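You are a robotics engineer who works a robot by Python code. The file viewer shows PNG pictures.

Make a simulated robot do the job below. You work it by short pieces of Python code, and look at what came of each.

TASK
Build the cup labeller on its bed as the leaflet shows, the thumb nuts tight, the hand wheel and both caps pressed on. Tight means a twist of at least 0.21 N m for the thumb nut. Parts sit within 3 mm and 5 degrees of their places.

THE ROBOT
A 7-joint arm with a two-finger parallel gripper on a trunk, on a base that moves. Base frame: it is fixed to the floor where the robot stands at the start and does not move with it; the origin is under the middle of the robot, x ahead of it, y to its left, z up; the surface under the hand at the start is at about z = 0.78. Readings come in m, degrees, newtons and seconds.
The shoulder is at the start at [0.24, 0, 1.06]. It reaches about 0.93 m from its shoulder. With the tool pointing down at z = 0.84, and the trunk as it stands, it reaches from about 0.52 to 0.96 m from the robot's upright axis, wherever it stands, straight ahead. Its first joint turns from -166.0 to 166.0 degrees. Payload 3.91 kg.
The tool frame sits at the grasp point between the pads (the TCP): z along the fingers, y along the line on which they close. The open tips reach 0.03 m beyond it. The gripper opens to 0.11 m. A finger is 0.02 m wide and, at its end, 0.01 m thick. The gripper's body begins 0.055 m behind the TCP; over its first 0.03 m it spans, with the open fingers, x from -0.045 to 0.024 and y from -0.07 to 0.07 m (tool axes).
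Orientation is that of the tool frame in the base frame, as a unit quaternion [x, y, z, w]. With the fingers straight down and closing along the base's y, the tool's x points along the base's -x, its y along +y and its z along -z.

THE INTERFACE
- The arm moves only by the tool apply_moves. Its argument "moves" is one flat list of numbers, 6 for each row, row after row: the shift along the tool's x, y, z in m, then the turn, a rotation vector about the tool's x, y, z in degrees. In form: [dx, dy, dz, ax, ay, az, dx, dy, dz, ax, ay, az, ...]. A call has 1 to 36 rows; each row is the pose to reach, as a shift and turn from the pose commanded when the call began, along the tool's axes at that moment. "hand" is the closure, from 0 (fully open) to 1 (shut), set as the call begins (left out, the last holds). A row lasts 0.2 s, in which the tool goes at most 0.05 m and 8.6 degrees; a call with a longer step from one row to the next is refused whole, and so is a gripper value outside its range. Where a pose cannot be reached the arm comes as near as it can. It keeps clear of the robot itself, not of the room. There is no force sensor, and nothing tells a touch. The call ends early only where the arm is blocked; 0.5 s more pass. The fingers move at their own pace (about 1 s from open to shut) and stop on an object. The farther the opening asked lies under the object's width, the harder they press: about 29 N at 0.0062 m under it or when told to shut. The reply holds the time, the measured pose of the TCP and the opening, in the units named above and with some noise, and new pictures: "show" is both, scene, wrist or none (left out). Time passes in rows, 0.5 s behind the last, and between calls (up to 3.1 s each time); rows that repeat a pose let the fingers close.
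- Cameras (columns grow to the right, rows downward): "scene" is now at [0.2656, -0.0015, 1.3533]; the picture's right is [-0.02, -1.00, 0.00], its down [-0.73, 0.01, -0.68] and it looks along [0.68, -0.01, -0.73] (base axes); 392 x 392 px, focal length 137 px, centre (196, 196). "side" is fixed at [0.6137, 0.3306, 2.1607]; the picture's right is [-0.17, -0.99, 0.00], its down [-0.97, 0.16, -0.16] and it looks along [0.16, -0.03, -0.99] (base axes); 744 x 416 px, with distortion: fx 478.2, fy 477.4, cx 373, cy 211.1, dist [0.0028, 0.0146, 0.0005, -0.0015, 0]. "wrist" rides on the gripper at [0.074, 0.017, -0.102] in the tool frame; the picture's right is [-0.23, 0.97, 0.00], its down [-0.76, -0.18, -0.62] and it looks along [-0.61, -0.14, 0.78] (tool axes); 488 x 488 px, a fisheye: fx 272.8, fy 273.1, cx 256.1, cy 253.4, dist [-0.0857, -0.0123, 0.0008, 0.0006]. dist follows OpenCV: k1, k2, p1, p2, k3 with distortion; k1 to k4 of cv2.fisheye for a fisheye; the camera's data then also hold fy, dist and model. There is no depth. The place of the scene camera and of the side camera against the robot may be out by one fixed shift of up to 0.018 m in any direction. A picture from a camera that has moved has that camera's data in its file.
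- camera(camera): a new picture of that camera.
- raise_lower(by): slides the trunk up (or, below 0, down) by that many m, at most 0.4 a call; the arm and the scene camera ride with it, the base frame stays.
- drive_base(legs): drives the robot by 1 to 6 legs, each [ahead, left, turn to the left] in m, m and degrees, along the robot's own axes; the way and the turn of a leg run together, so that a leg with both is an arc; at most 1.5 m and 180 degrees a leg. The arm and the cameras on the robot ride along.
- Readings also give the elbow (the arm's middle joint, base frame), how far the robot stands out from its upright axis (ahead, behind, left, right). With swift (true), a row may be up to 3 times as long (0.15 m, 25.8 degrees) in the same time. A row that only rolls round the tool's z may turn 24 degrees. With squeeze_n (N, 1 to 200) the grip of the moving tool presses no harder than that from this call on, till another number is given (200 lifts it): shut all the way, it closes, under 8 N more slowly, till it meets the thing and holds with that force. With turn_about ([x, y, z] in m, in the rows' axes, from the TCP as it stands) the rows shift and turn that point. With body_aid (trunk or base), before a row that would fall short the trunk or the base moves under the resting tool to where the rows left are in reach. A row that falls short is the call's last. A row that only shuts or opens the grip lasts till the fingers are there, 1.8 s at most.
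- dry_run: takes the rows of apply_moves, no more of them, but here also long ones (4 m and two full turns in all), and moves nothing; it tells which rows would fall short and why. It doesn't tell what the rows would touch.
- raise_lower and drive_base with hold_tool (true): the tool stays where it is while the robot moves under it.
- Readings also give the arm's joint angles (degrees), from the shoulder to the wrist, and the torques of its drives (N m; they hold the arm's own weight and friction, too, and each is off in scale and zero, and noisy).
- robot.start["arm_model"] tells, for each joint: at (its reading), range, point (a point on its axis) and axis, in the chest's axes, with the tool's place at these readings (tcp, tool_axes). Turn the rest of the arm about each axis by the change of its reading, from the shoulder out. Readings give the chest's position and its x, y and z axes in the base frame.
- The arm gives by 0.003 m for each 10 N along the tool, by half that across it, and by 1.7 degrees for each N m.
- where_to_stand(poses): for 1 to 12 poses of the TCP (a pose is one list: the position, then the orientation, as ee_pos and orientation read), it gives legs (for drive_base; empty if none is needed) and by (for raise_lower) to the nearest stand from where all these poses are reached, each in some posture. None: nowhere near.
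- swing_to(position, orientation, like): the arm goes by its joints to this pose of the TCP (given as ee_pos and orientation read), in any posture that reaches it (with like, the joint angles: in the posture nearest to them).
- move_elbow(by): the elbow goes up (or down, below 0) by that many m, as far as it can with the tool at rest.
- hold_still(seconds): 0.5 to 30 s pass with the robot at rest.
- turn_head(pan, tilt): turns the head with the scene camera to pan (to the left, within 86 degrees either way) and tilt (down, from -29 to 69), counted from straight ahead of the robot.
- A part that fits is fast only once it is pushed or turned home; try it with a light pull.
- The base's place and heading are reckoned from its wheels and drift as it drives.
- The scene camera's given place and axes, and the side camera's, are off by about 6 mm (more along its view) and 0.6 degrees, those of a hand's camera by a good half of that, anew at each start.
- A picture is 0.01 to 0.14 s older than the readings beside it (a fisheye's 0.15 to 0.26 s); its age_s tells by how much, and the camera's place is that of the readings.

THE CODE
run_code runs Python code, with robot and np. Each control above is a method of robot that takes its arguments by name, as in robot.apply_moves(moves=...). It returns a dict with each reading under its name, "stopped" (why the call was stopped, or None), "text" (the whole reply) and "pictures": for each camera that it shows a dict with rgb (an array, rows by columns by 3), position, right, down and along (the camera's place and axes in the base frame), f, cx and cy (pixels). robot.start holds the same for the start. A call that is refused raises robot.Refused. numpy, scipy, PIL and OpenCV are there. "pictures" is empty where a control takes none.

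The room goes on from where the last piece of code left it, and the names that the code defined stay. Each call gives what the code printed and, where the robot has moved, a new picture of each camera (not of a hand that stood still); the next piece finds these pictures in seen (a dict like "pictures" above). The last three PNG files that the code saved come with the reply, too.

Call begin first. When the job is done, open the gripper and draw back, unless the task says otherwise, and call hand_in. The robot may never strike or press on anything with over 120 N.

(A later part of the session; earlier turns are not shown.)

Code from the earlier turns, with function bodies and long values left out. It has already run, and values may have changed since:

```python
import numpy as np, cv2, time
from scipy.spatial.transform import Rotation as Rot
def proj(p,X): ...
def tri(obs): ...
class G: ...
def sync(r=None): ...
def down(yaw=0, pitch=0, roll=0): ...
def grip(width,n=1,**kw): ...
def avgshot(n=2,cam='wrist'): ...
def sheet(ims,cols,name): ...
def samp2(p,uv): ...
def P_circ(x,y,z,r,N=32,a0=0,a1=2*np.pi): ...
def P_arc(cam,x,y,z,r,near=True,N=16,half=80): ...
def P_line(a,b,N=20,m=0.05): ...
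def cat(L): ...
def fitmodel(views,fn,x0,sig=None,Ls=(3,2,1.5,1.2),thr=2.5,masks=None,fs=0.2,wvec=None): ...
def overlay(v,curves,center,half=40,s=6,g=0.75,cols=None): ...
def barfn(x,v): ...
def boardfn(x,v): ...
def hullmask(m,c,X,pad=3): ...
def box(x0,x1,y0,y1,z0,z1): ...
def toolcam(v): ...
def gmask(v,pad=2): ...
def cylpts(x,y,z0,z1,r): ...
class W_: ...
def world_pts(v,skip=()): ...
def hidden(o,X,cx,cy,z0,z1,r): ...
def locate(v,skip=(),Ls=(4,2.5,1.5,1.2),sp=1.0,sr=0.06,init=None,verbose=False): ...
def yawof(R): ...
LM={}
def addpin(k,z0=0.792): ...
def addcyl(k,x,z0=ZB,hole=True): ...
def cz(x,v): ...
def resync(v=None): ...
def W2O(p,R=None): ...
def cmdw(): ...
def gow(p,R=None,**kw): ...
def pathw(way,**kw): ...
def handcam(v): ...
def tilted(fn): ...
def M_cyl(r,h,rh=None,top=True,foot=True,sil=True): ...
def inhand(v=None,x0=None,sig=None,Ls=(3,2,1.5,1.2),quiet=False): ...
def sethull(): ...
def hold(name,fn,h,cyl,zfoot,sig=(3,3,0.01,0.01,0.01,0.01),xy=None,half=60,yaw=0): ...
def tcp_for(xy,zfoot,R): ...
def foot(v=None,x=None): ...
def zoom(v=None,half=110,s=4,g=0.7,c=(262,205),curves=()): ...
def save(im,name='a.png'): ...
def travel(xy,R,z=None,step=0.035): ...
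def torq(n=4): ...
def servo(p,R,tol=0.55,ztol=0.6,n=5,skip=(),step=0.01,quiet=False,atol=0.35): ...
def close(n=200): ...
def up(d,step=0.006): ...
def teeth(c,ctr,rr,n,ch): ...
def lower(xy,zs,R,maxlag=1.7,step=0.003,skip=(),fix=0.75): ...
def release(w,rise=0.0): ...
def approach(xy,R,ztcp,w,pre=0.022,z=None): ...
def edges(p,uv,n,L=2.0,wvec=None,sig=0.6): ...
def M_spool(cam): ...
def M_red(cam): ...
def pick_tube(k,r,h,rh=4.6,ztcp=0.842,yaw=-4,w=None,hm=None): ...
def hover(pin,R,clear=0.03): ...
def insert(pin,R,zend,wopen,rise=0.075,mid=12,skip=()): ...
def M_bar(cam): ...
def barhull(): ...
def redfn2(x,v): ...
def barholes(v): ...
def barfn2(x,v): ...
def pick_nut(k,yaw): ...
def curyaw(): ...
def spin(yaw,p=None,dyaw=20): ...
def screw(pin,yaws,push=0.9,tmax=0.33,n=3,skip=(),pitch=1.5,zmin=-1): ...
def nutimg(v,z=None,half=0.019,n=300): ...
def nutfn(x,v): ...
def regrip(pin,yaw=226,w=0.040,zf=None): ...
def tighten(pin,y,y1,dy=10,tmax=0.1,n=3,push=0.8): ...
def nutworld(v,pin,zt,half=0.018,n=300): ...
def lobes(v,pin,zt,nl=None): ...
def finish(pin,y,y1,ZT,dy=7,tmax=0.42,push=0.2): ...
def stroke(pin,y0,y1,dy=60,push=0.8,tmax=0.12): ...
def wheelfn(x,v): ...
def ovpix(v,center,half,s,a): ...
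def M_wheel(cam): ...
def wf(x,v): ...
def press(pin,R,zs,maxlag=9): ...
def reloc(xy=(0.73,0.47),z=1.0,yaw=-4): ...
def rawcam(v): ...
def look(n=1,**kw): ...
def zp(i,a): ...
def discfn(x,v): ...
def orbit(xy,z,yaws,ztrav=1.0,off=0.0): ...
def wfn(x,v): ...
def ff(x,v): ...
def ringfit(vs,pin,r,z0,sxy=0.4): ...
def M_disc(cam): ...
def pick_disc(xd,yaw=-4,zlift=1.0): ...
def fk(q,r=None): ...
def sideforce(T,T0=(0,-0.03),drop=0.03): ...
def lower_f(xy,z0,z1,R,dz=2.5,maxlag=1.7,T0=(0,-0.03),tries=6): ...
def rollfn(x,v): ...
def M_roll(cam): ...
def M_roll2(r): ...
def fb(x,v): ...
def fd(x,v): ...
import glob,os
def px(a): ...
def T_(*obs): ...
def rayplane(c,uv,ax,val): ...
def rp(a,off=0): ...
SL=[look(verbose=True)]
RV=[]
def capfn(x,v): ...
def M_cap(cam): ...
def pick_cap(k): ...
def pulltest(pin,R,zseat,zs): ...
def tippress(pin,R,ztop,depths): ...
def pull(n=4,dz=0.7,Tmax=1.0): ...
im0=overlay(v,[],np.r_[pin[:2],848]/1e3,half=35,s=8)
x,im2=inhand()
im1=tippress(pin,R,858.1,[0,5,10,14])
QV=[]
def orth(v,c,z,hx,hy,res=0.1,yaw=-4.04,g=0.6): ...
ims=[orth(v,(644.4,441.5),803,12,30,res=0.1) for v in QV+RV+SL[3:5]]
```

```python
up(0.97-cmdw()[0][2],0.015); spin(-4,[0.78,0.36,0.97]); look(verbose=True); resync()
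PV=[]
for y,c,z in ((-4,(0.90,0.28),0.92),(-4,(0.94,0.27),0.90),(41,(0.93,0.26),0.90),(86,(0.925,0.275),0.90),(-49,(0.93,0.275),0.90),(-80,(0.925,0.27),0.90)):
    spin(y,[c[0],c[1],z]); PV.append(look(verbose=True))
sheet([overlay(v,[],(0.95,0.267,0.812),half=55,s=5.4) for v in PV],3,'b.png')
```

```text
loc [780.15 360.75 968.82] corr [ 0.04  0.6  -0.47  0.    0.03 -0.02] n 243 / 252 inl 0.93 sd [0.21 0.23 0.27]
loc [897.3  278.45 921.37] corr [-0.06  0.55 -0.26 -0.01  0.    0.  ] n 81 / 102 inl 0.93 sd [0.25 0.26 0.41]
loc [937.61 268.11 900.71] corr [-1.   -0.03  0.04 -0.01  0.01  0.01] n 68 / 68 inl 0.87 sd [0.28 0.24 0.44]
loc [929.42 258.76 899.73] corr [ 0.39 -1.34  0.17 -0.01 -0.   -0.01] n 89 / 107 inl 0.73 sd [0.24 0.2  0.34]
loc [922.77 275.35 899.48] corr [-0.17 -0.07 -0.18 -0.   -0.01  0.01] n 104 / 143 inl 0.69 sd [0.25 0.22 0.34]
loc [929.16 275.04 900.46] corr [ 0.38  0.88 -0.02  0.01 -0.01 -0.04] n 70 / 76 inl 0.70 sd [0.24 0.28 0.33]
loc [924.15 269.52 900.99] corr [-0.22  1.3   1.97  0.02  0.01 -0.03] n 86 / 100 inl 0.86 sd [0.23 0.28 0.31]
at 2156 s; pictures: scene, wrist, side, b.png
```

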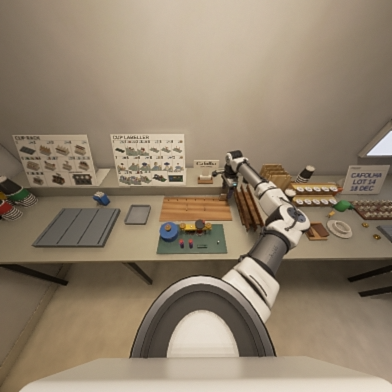

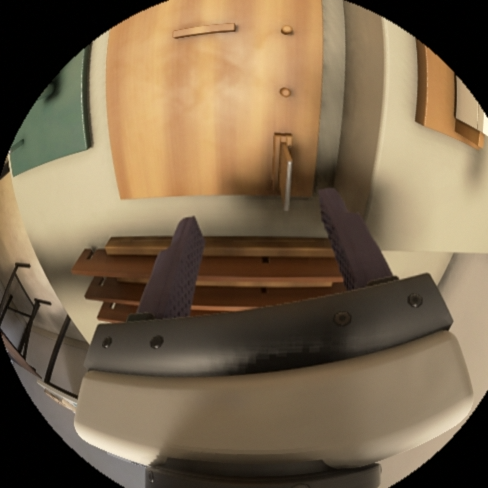

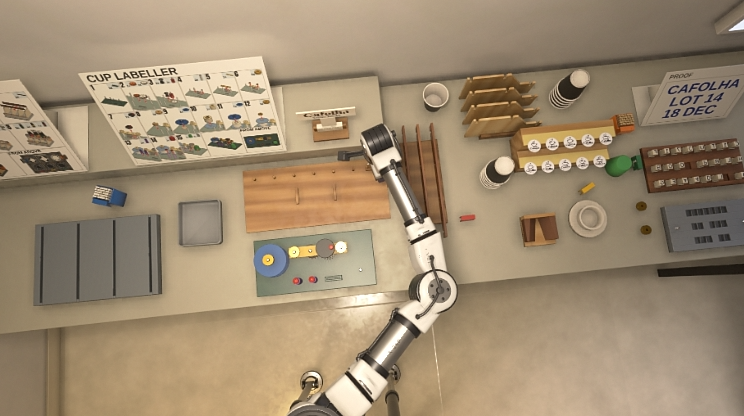

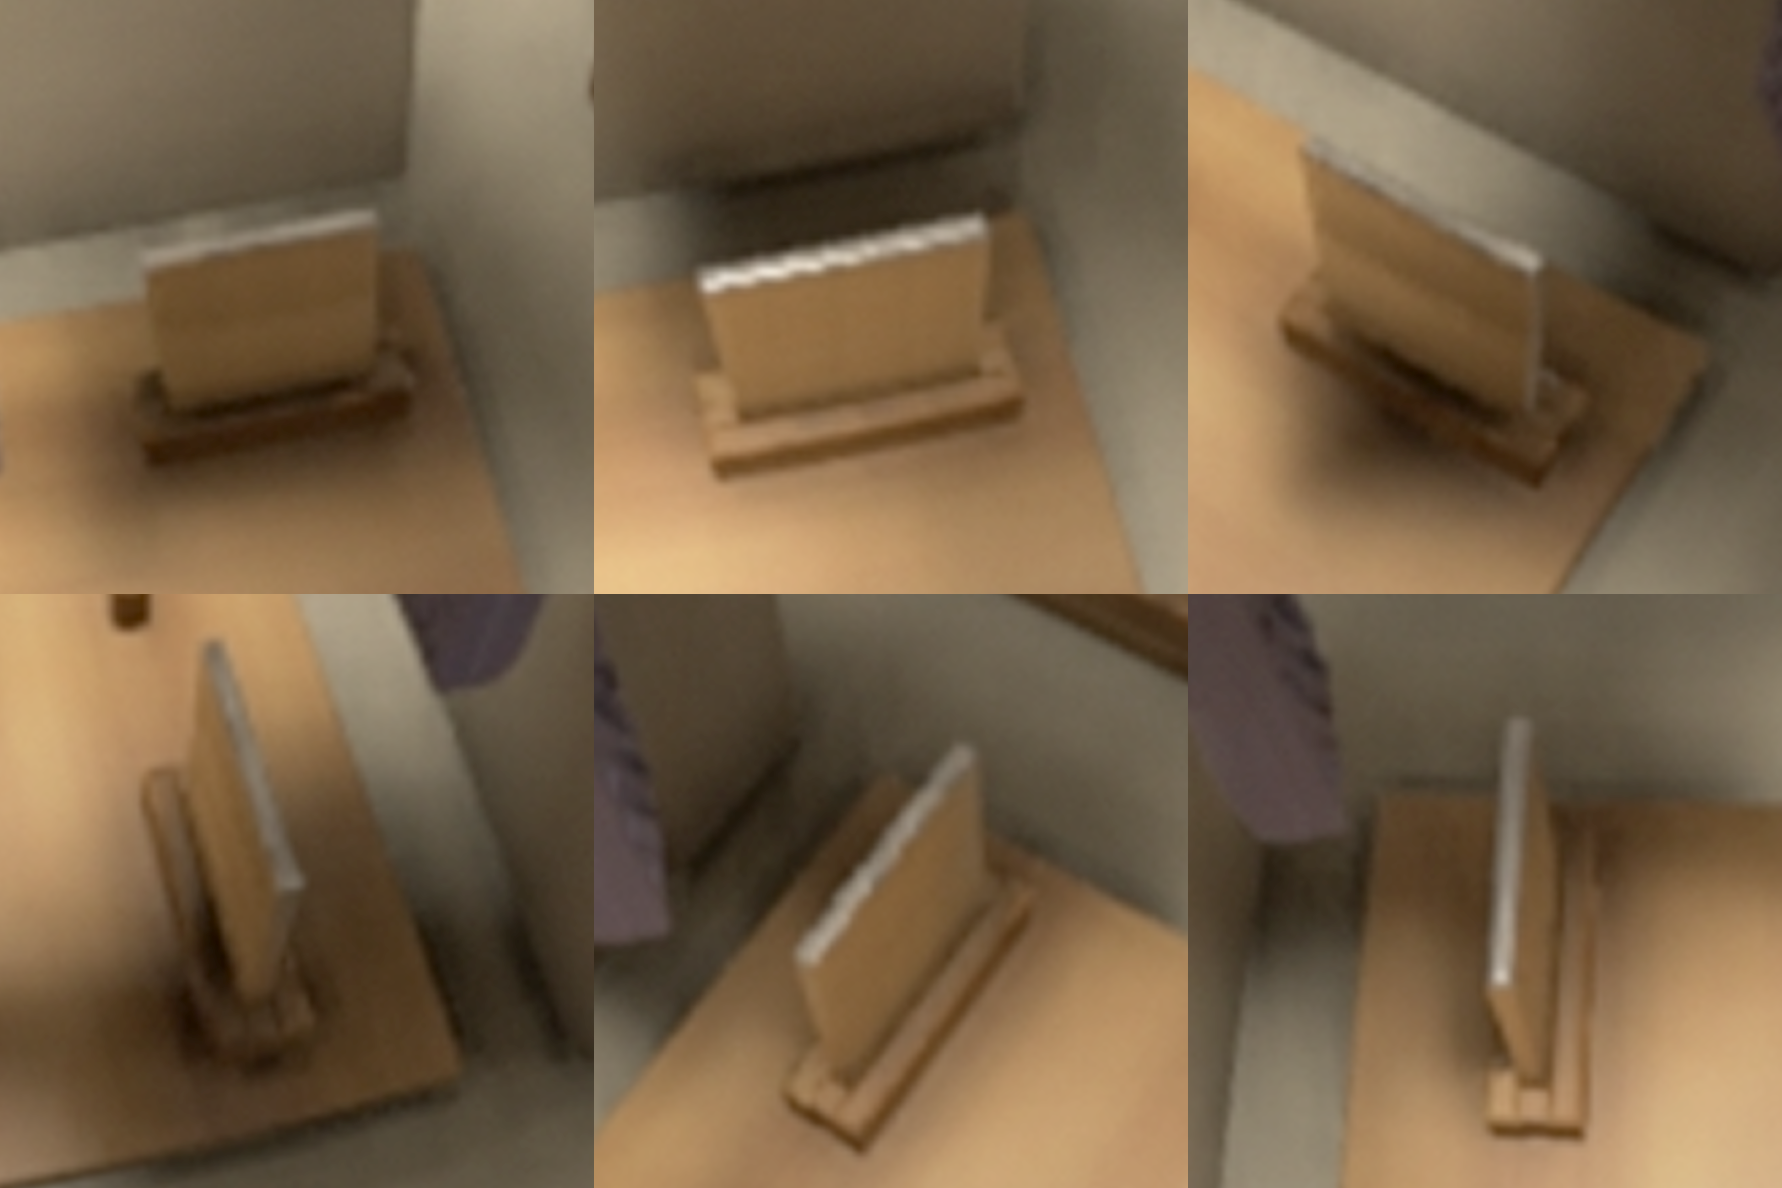

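```python
def ovp(v,center,a,half,s): return proj(v,np.array([center]))[0]-(np.array(a,float)-half*s)/s
c0=(0.95,0.267,0.812)
A1=[(146,262),(109,281),(120,147),(212,54),(211,363),(312,386)]; A2=[(376,217),(389,222),(347,262),(292,290),(370,156),(332,126)]
e1=tri([(v,ovp(v,c0,a,55,5.4)) for v,a in zip(PV,A1)]); e2=tri([(v,ovp(v,c0,a,55,5.4)) for v,a in zip(PV,A2)]); print(e1,e2)
m=(e1[0]+e2[0])/2*1e3; d=(e1[0]-e2[0])*1e3; print(m,d,np.linalg.norm(d),np.degrees(np.arctan2(-d[0],d[1])))
def platefn(x,v):
    cx,cy,zt,yaw,hl,ht,lean=x; Rp=Rot.from_euler('z',yaw,degrees=True)*Rot.from_euler('y',lean,degrees=True)
    P_=lambda a,b,c:(np.array([cx,cy,zt])+Rp.apply([a,b,c]))/1e3
    cl=Rp.inv().apply(v['position']*1e3-[cx,cy,zt]); sx=np.sign(cl[0]) or 1
    L=[P_line(P_(s*ht,-hl,0),P_(s*ht,hl,0),14) for s in (-1,1)]
    for s in (-1,1):
        L.append(P_line(P_(-ht,s*hl,0),P_(ht,s*hl,0),3,0.25))
        side=-sx if s*cl[1]>hl else sx
        L.append(P_line(P_(side*ht,s*hl,-2),P_(side*ht,s*hl,-34),10))
    return cat(L)
XP,info=fitmodel(PV,platefn,[m[0],m[1],m[2],-4,18,1.5,0],sig=(2,2,2,2,1,0.3,1)); print(XP.round(2),info['inl'])
sheet([overlay(v,[platefn(XP,v)],c0,half=55,s=5.4) for v in PV],3,'b.png')
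```

```text
(array([0.9448, 0.2917, 0.8414]), [0.0002142775602680872, 0.0005116834674581974, 0.0007520698788049238, 0.000738470426173573, 0.0006424695001103072, 0.00034754032781376845]) (array([0.9423, 0.2567, 0.8425]), [0.0006968770383257275, 0.00016893866749022966, 0.0007280207281505229, 0.0005746873436659286, 0.0005736173358160924, 0.0002355776427971557])
[943.5466 274.207  841.9861] [ 2.5771 34.9185 -1.0943] 35.03055688787507 -4.220945097196585
[943.51 274.66 842.51  -4.86  18.12   1.15   0.22] 0.5866666666666667
at 2156 s; pictures: b.png
```

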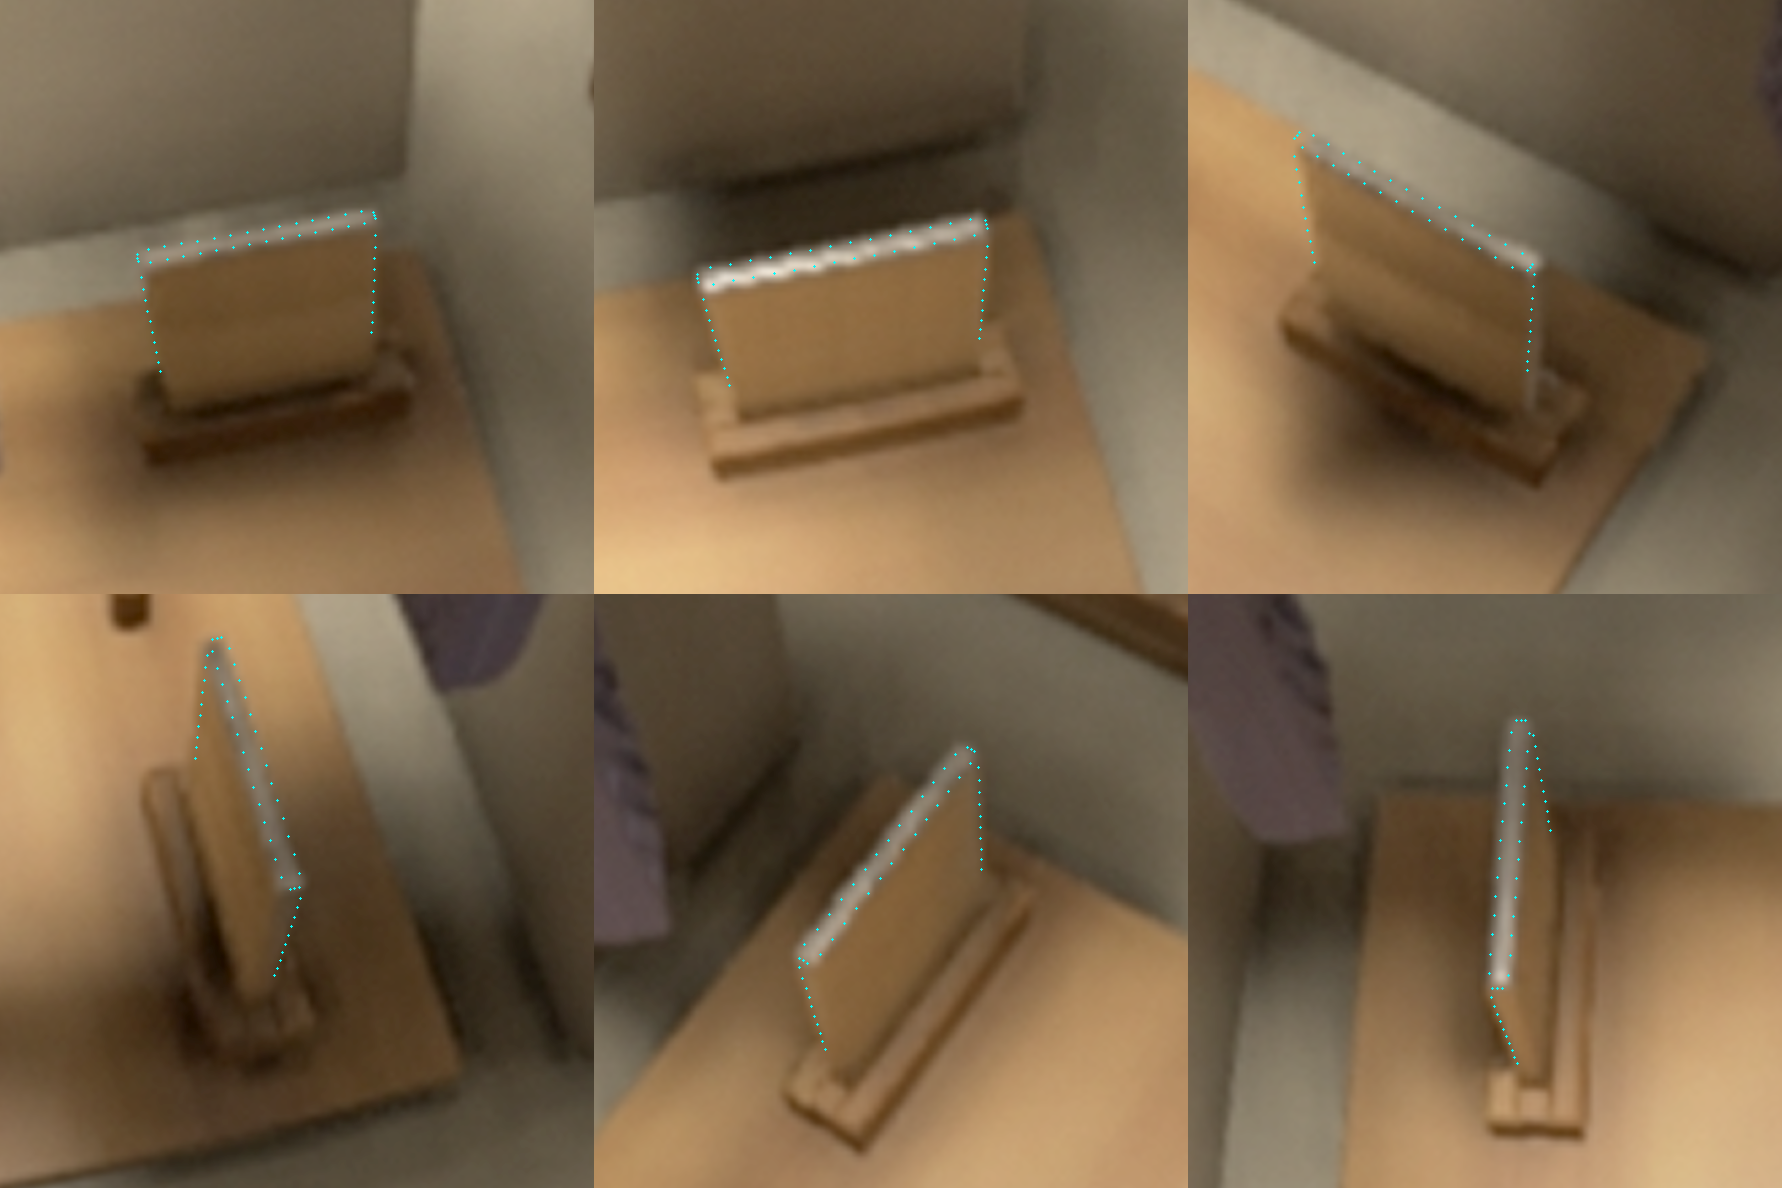

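```python
up(1.05-cmdw()[0][2],0.025); spin(-4,[0.71,0.46,1.05])
r=robot.drive_base(legs=[[0.08,-0.85,0]]); print(r['stopped'],r['robot x, y, heading']); sync(r)
GV=[]
for y,c,z in ((-4,(0.80,-0.434),1.02),(-64,(0.81,-0.42),0.98),(56,(0.81,-0.45),0.98),(100,(0.83,-0.45),0.98)):
    spin(y,[c[0],c[1],z]); GV.append(rawcam(avgshot(1)))
print(G.q,G.r['elbow'])
sheet([overlay(v,[],(0.826,-0.434,0.815),half=110,s=3) for v in GV],2,'b.png')
```

```text
None [0.1088, -0.3796, -5.5]
[ 56.6  85.9 -83.8 110.5  88.4 -97.1 -50.9] [0.5454, -0.7057, 1.1438]
at 2180 s; pictures: scene, wrist, side, b.png
```

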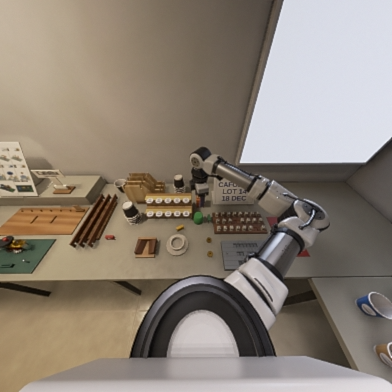

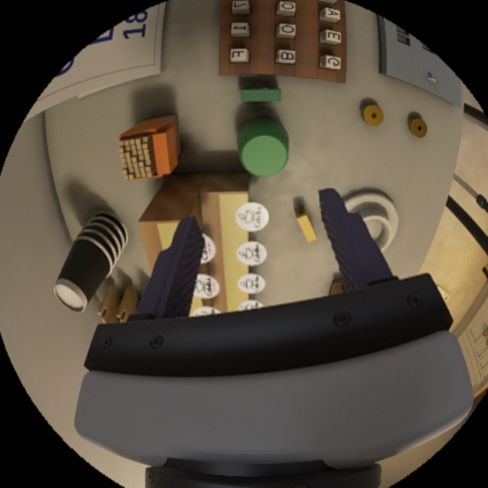

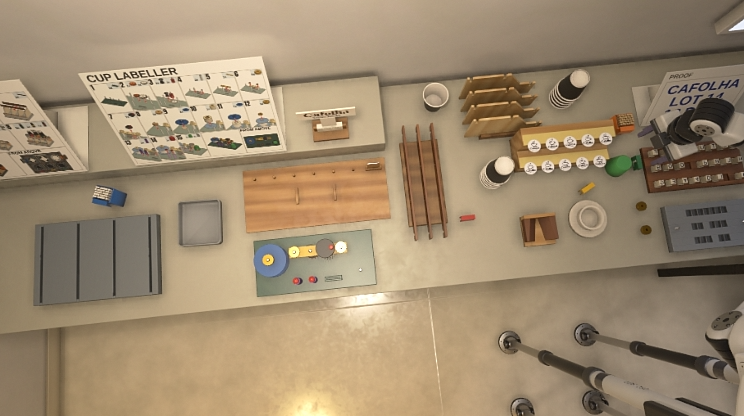

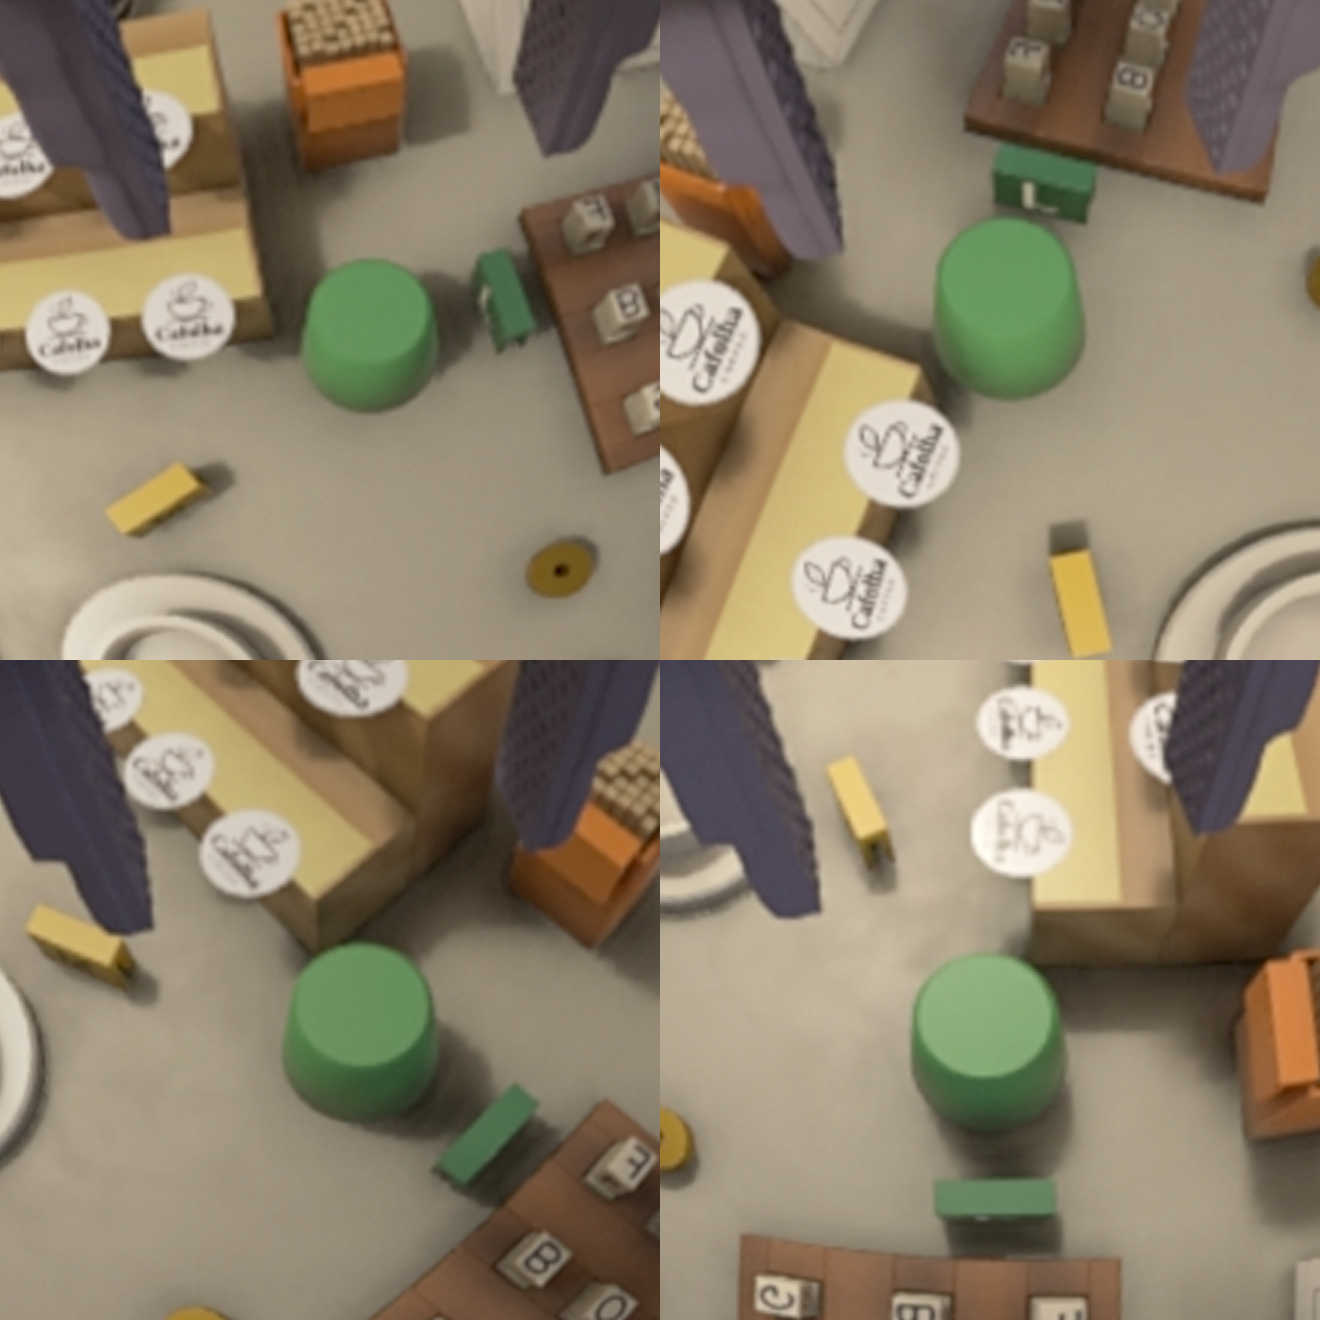

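```python
c0=(0.826,-0.434,0.815)
def T_(*obs): 
    r=tri([(GV[i],ovp(GV[i],c0,(a[0]%660,a[1]%660),110,3)) for i,a in obs]); return (r[0]*1e3).round(1),np.round(np.array(r[1])*1e3,1)
top=T_((0,(372,310)),(1,(1010,277)),(2,(362,1000)),(3,(987,1012))); print('cone top',top)
print('lower tier front corner',T_((1,(919,367)),(2,(316,900)),(3,(1031,906))))
print('upper tier front corner',T_((0,(222,112)),(2,(428,717))))
print('lower tier back corner',T_((1,(790,323)),(2,(410,822)),(3,(1174,906))))
print('box front top L',T_((0,(308,130)),(2,(520,845)),(3,(1258,962))),'R',T_((0,(402,115)),(2,(608,905)),(3,(1275,1086))))
print('tab',T_((1,(1045,168)),(2,(487,1133)),(3,(995,1198))))
print('label',T_((0,(188,317)),(1,(902,455)),(2,(249,853)),(3,(1021,832))))
def conefn(x,v):
    cx,cy,zt,rt,rb,z0=np.array(x)/1e3; cam=v['position']
    return cat([P_circ(cx,cy,zt,rt,40),P_arc(cam,cx,cy,z0,rb,True,30,100)])
XG,info=fitmodel(GV,conefn,np.r_[top[0],21,29,780],sig=(3,3,3,3,3,0.7),Ls=(5,3,2,1.5,1.2)); print(XG.round(2),info['inl'])
sheet([overlay(v,[conefn(XG,v)],np.r_[XG[:2],810]/1e3,half=50,s=6) for v in GV],2,'b.png')
```

```text
cone top (array([ 823.8, -449. ,  833. ]), array([1.5, 2.2, 1.5, 1.1]))
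lower tier front corner (array([ 842.5, -410.7,  831.5]), array([0.5, 1.4, 1.2]))
upper tier front corner (array([ 892.2, -415.4,  887.4]), array([0.9, 0.9]))
lower tier back corner (array([ 890.9, -413.8,  828.8]), array([0.9, 0.7, 0.9]))
box front top L (array([ 909.8, -448.1,  836.4]), array([2.2, 5.9, 7.9])) R (array([ 911. , -489.5,  830.3]), array([4.1, 2.9, 6.2]))
tab (array([ 823.1, -509.4,  803.5]), array([0.3, 0.3, 0.1]))
label (array([ 840.4, -380.5,  831. ]), array([0.9, 0.8, 0.6, 0.7]))
[ 823.62 -449.38  833.56   21.61   30.13  776.86] 0.5306122448979592
at 2180 s; pictures: b.png
```

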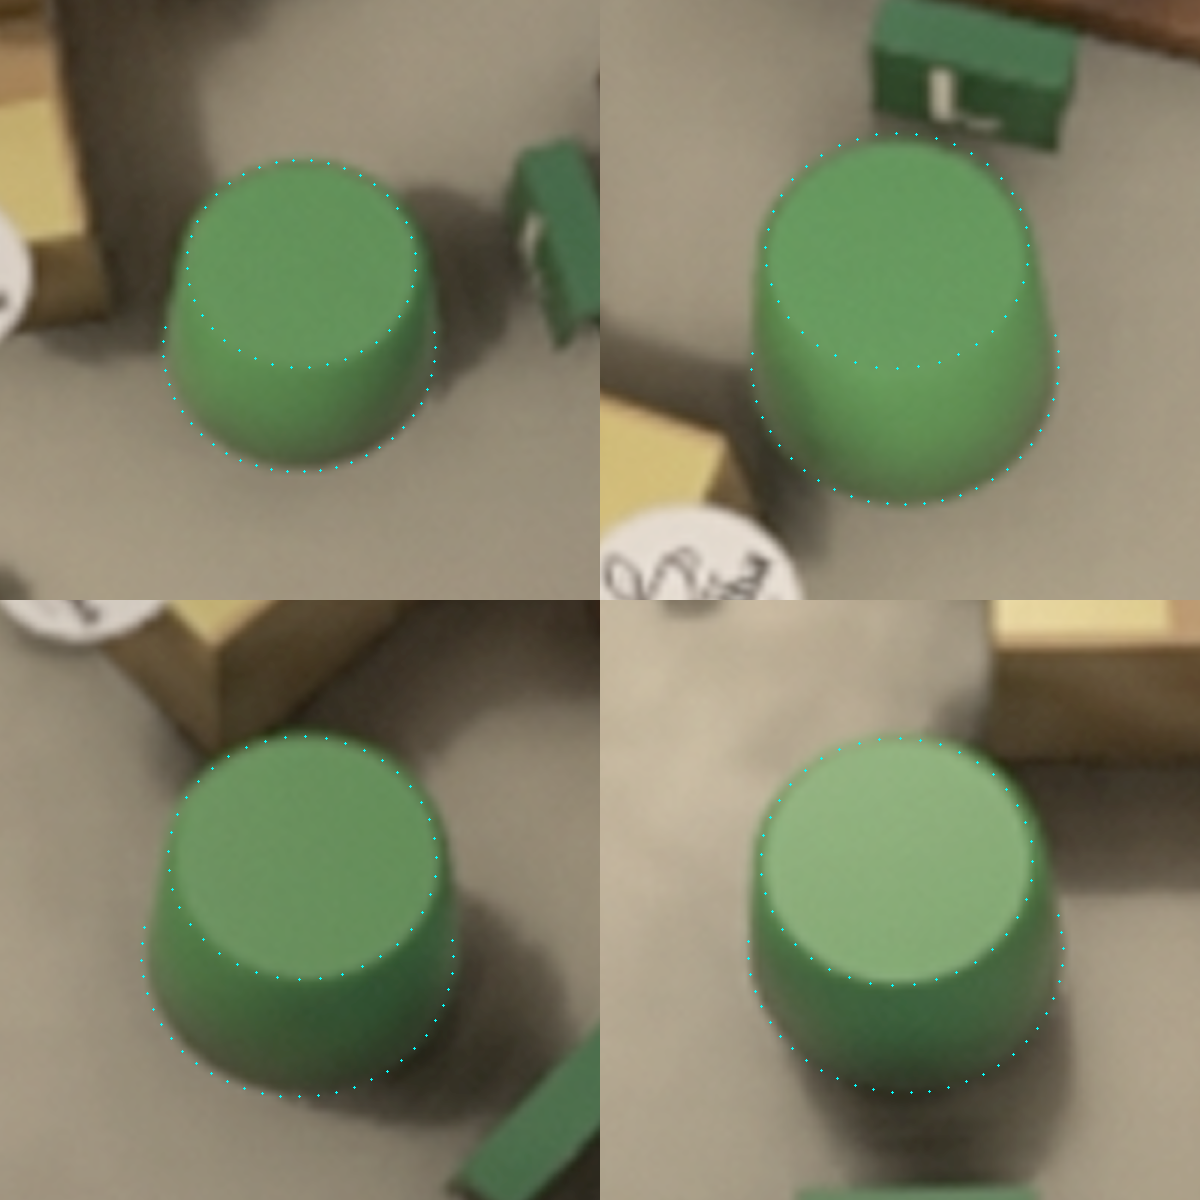

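```python
R=down(70); grip(0.066)
spin(70,[XG[0]/1e3,XG[1]/1e3,0.93]); GV.append(rawcam(avgshot(1)))
spin(70,[XG[0]/1e3,XG[1]/1e3,0.885]); GV.append(rawcam(avgshot(1)))
XG,info=fitmodel(GV,conefn,np.r_[XG[:5],778.7],sig=(3,3,3,3,3,0.01),Ls=(3,2,1.5,1.2)); print(XG.round(2),info['inl'])
HC=XG[2]-XG[5]; RT,RB=XG[3],XG[4]
def M_cone(cam): return cat([P_circ(0,0,HC/1e3,RT/1e3,48),P_arc(cam,0,0,0,RB/1e3,True,30,80)])
for vs in (GV[-1:],GV[-2:-1]):
    x,info=fitmodel(vs,tilted(M_cone),[XG[0],XG[1],778.7,0,0,0],sig=(3,3,1,0.01,0.01,0.01)); print(x.round(2),info['inl'])
sheet([overlay(v,[conefn(XG,v)],np.r_[XG[:2],810]/1e3,half=100,s=3) for v in GV[-2:]],2,'b.png')
```

```text
[ 823.35 -448.57  834.96   21.28   29.94  778.7 ] 0.484593837535014
[ 824.35 -447.8   776.84    0.      0.      0.  ] 0.8918918918918919
[ 823.43 -448.    776.99    0.      0.     -0.  ] 0.8266666666666667
at 2184 s; pictures: scene, wrist, side, b.png
```

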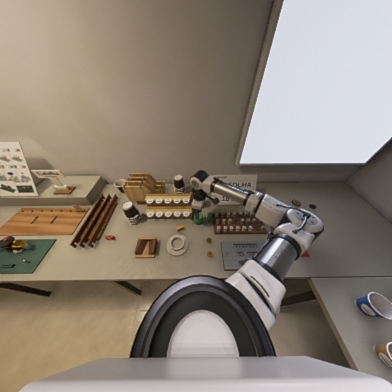

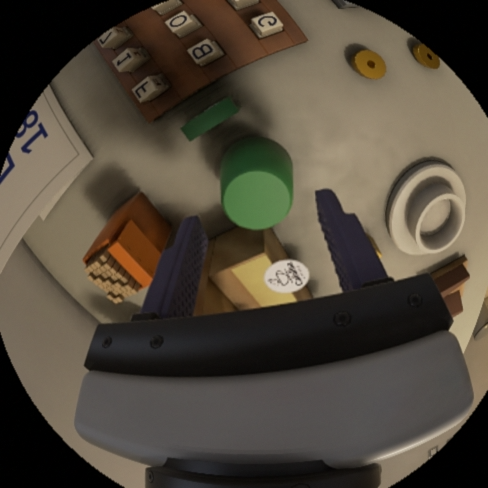

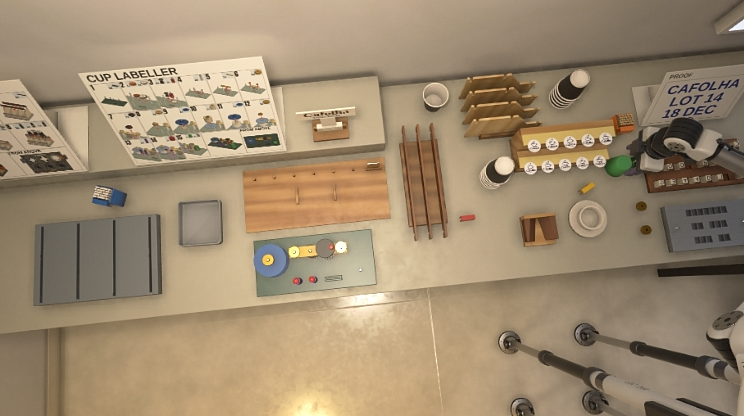

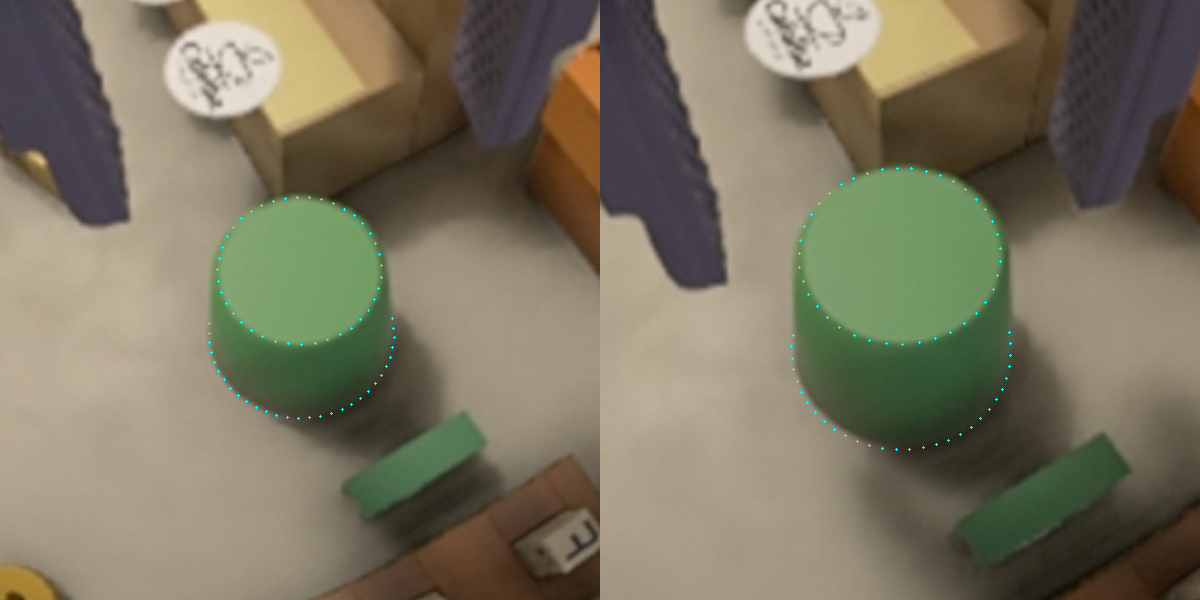

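```python
GV2=[]
for y in (70,-20,-100,160,70):
    spin(y,[0.8237,-0.4485,0.905]); GV2.append(rawcam(avgshot(1)))
XG,info=fitmodel(GV2+GV[-1:],conefn,np.r_[XG[:5],778.7],sig=(3,3,3,3,3,0.01),Ls=(3,2,1.5,1.2)); print(XG.round(2),info['inl'])
HC=XG[2]-XG[5]; RT,RB=XG[3],XG[4]
for v in GV2+GV[-1:]:
    x,info=fitmodel([v],tilted(M_cone),[XG[0],XG[1],778.7,0,0,0],sig=(3,3,0.001,0.001,0.001,0.001)); print(x.round(2),'%.2f'%info['inl'],(v['tcp']*1e3).round(1))
sheet([overlay(v,[conefn(XG,v)],np.r_[XG[:2],810]/1e3,half=60,s=5) for v in GV2+GV[-1:]],3,'b.png')
```

```text
[ 823.61 -449.1   835.     21.34   29.7   778.7 ] 0.45901639344262296
[ 823.96 -449.28  778.7     0.     -0.     -0.  ] 0.71 [ 821.8 -450.1  905.7]
[ 823.52 -449.2   778.7    -0.      0.      0.  ] 0.75 [ 823.  -449.7  905.7]
[ 823.08 -448.62  778.7    -0.     -0.      0.  ] 0.62 [ 823.5 -448.9  906. ]
[ 823.46 -448.1   778.7     0.     -0.      0.  ] 0.77 [ 823.3 -448.5  906.3]
[ 823.56 -449.5   778.7     0.     -0.     -0.  ] 0.70 [ 823.2 -450.1  905.7]
[ 823.75 -448.27  778.7     0.     -0.     -0.  ] 0.70 [ 822.5 -449.3  885.4]
at 2204 s; pictures: scene, wrist, side, b.png
```

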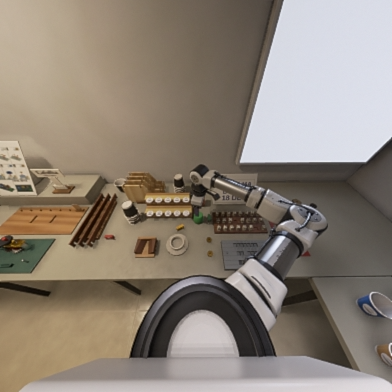

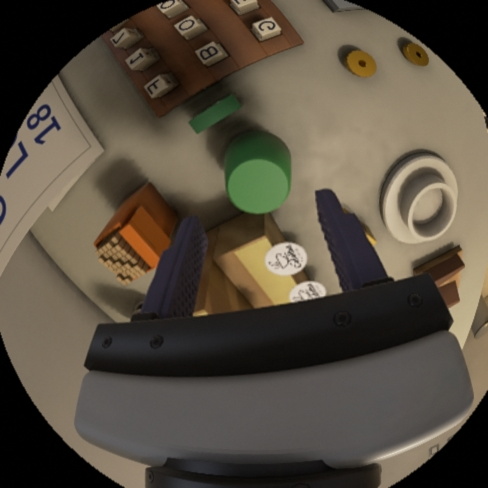

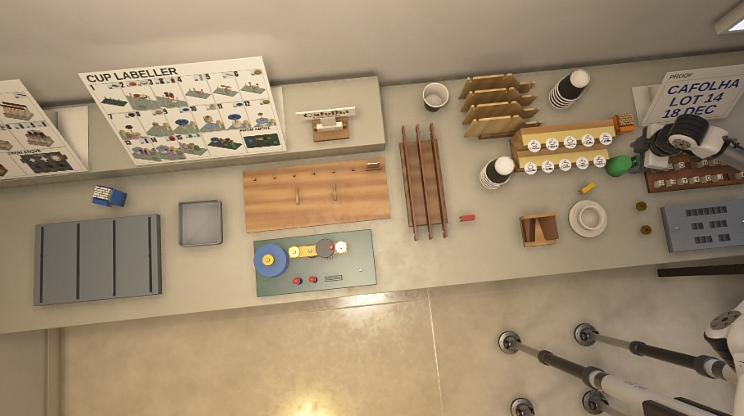

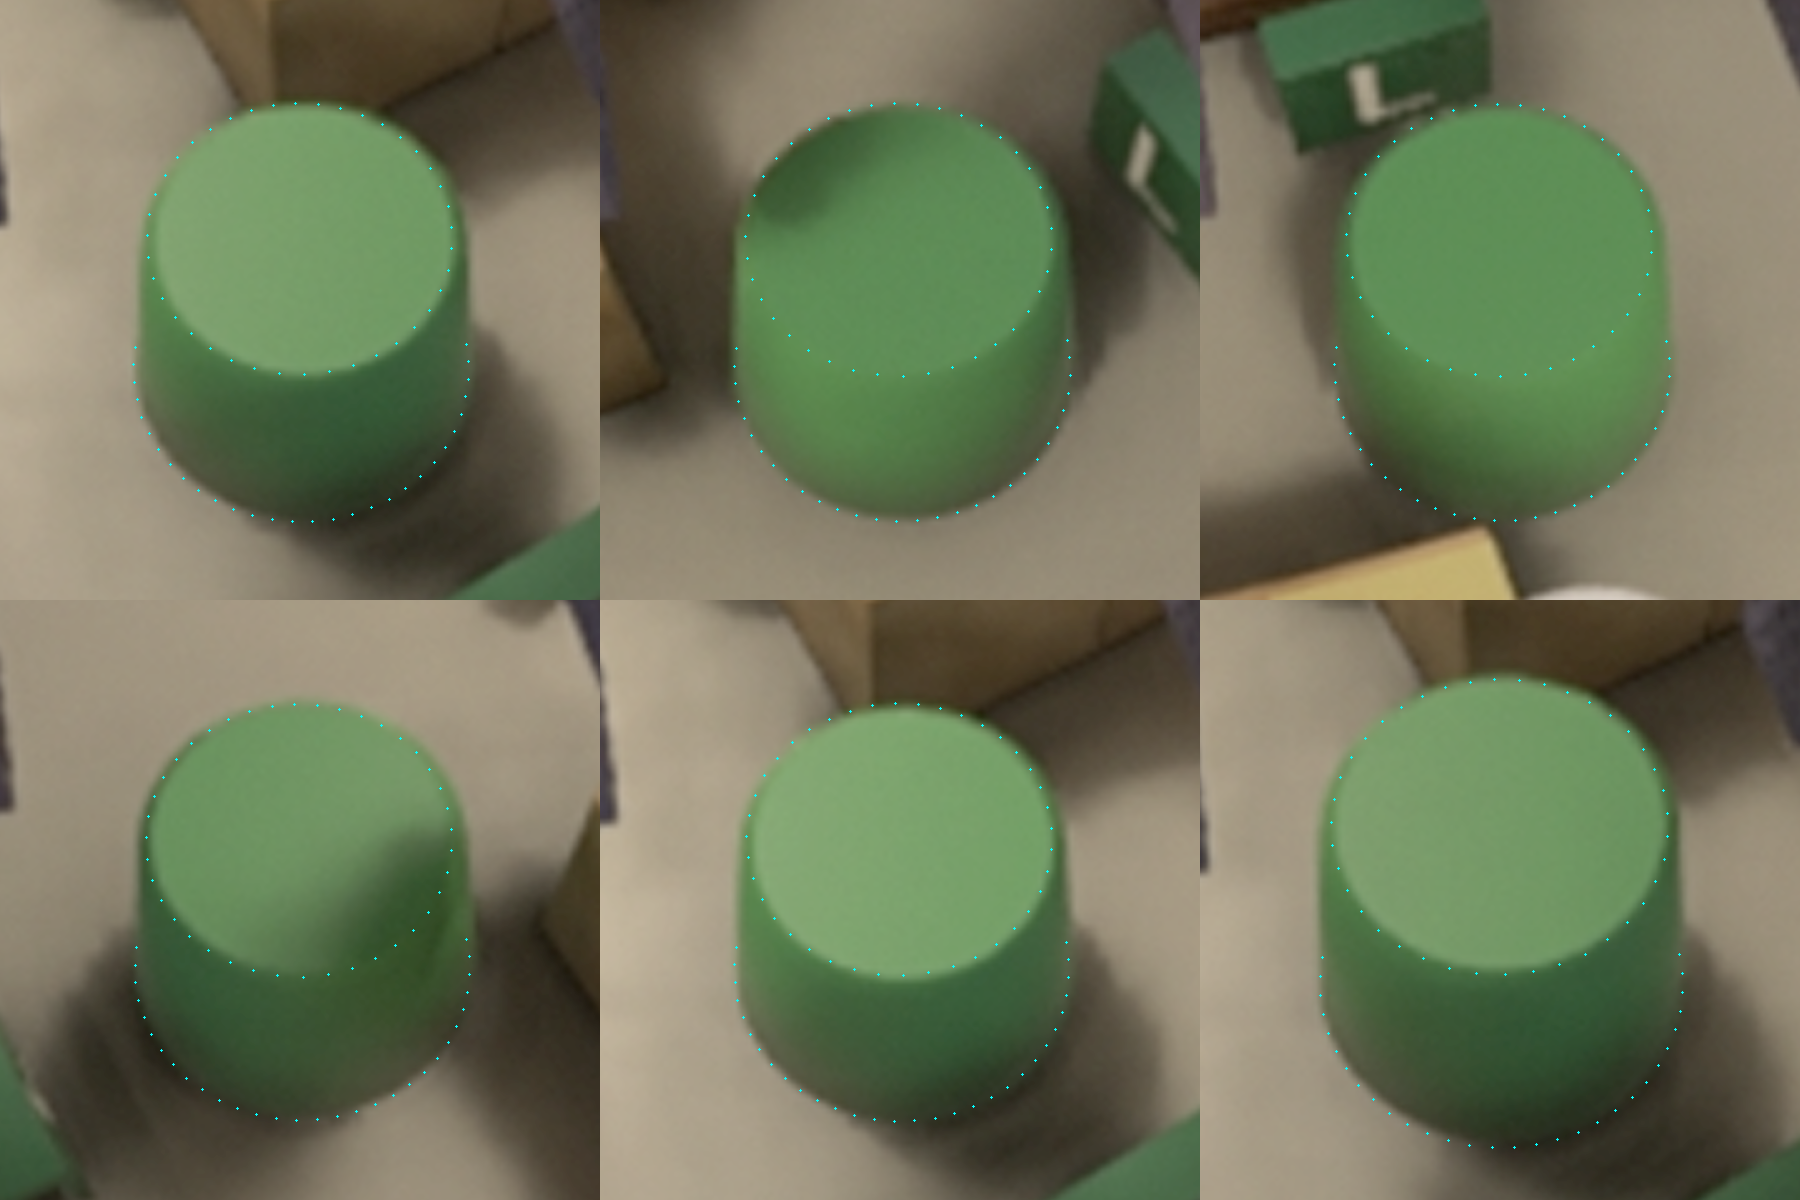

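```python
xg=np.array([823.55,-448.85,778.7,0,0,0])
LM['cone']=dict(fn=lambda v:tilted(M_cone)(xg,v))
R=down(70)
v=servo([xg[0]/1e3,xg[1]/1e3,0.872],R,step=0.012,tol=0.8,ztol=1.2,n=2); print(v['fit']['x'].round(2),(rawcam(avgshot(1))['tcp']*1e3).round(2))
v=servo([xg[0]/1e3,xg[1]/1e3,0.843],R,step=0.006,ztol=1,n=3); print(v['fit']['x'].round(2),G.r['joint torques'])
raw0=rawcam(avgshot(1)); print('raw',(raw0['tcp']*1e3).round(2)); im0=zoom(half=200,s=1.5)
close(200); look(verbose=True); del LM['cone']
hold('cone',M_cone,HC,[(0,20,30.5),(20,HC,28)],xg[2],xy=xg[:2],sig=(1,0.5,0.5,0.5,1.0,0.01),half=90); xe=G.held['x'].copy()
x1,im1=inhand()
up(0.01,0.004); look(); x2,im2=inhand(); print(G.w)
sheet([im0,im1,im2],3,'b.png')
```

```text
servo it 2 err [-0.23 -0.82  0.75] ang [-0.06 -0.11 -0.09] inl 0.72 n 76 sd [0.19 0.2  0.43]
[ 0.69 -0.24  0.65  0.   -0.01 -0.  ] [ 822.58 -449.43  872.1 ]
bad locate [ 0.6548  0.2145 -1.0039] 0.5081967213114754
Traceback (most recent call last):
  File "code141", line 5, in <module>
    v=servo([xg[0]/1e3,xg[1]/1e3,0.843],R,step=0.006,ztol=1,n=3); print(v['fit']['x'].round(2),G.r['joint torques'])
RuntimeError: locate
at 2210 s; pictures: scene, wrist, side
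```

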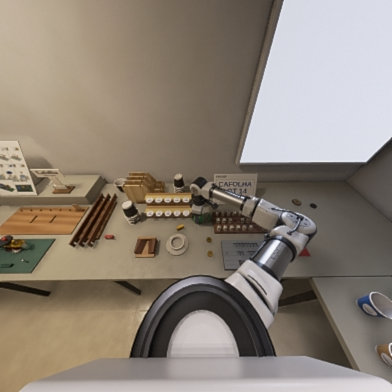

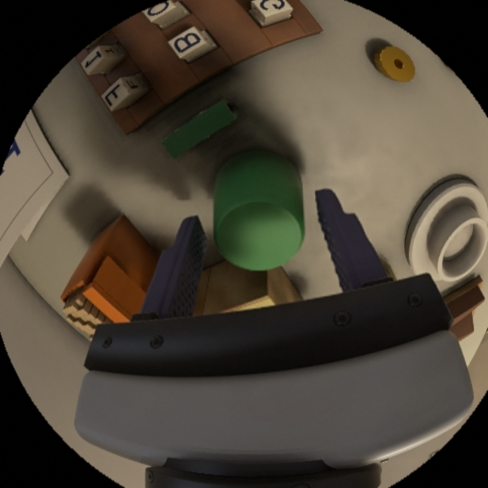

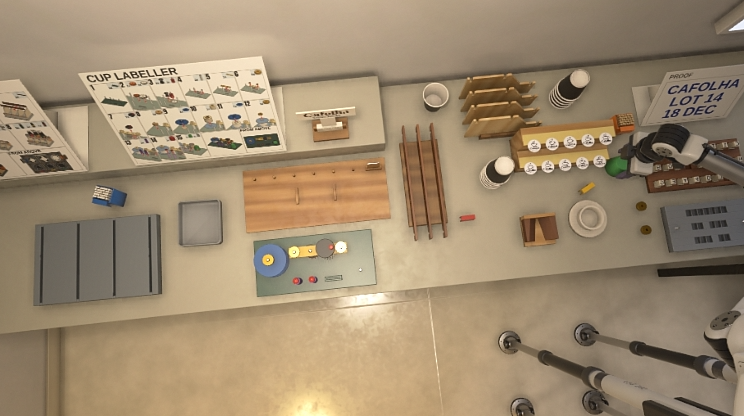

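```python
raws=np.array([rawcam(avgshot(1))['tcp']*1e3 for i in range(3)]); print('raw',raws.round(2),'vis',(G.v['tcp']*1e3).round(2))
x,info=fitmodel([rawcam(avgshot(1))],tilted(M_cone),xg,sig=(3,3,0.001,0.001,0.001,0.001)); print(x.round(2),info['inl'])
im0=overlay(G.v,[tilted(M_cone)(xg,G.v)],(262,205),half=100,s=3)
del LM['cone']; close(200); G.v=rawcam(avgshot(1)); print((G.v['tcp']*1e3).round(2))
hold('cone',M_cone,HC,[(0,20,30.5),(20,HC,28)],xg[2],xy=xg[:2],sig=(1,0.5,0.5,0.5,1.0,0.01),half=90); xe=G.held['x'].copy()
x1,im1=inhand()
up(0.01,0.004); look(); x2,im2=inhand(); print(G.w)
sheet([im0,im1,im2],3,'b.png')
```

```text
raw [[ 823.8  -448.28  841.37]
 [ 823.79 -448.28  841.37]
 [ 823.79 -448.28  841.37]] vis [ 824.2  -448.64  842.  ]
[ 823.06 -448.78  778.7    -0.      0.     -0.  ] 0.6666666666666666
closed w 0.0497 []
[ 823.8  -448.29  841.27]
expected in hand [ -0.61   0.25 -62.57]
inhand [  0.01   0.4  -65.58   0.64   0.63   0.  ] n 61 inl 0.70 w 0.0497
inhand [  0.55  -0.28 -65.99  -0.03   0.34   0.  ] n 67 inl 0.82 w 0.0497
0.0497
at 2216 s; pictures: scene, wrist, side, b.png
```

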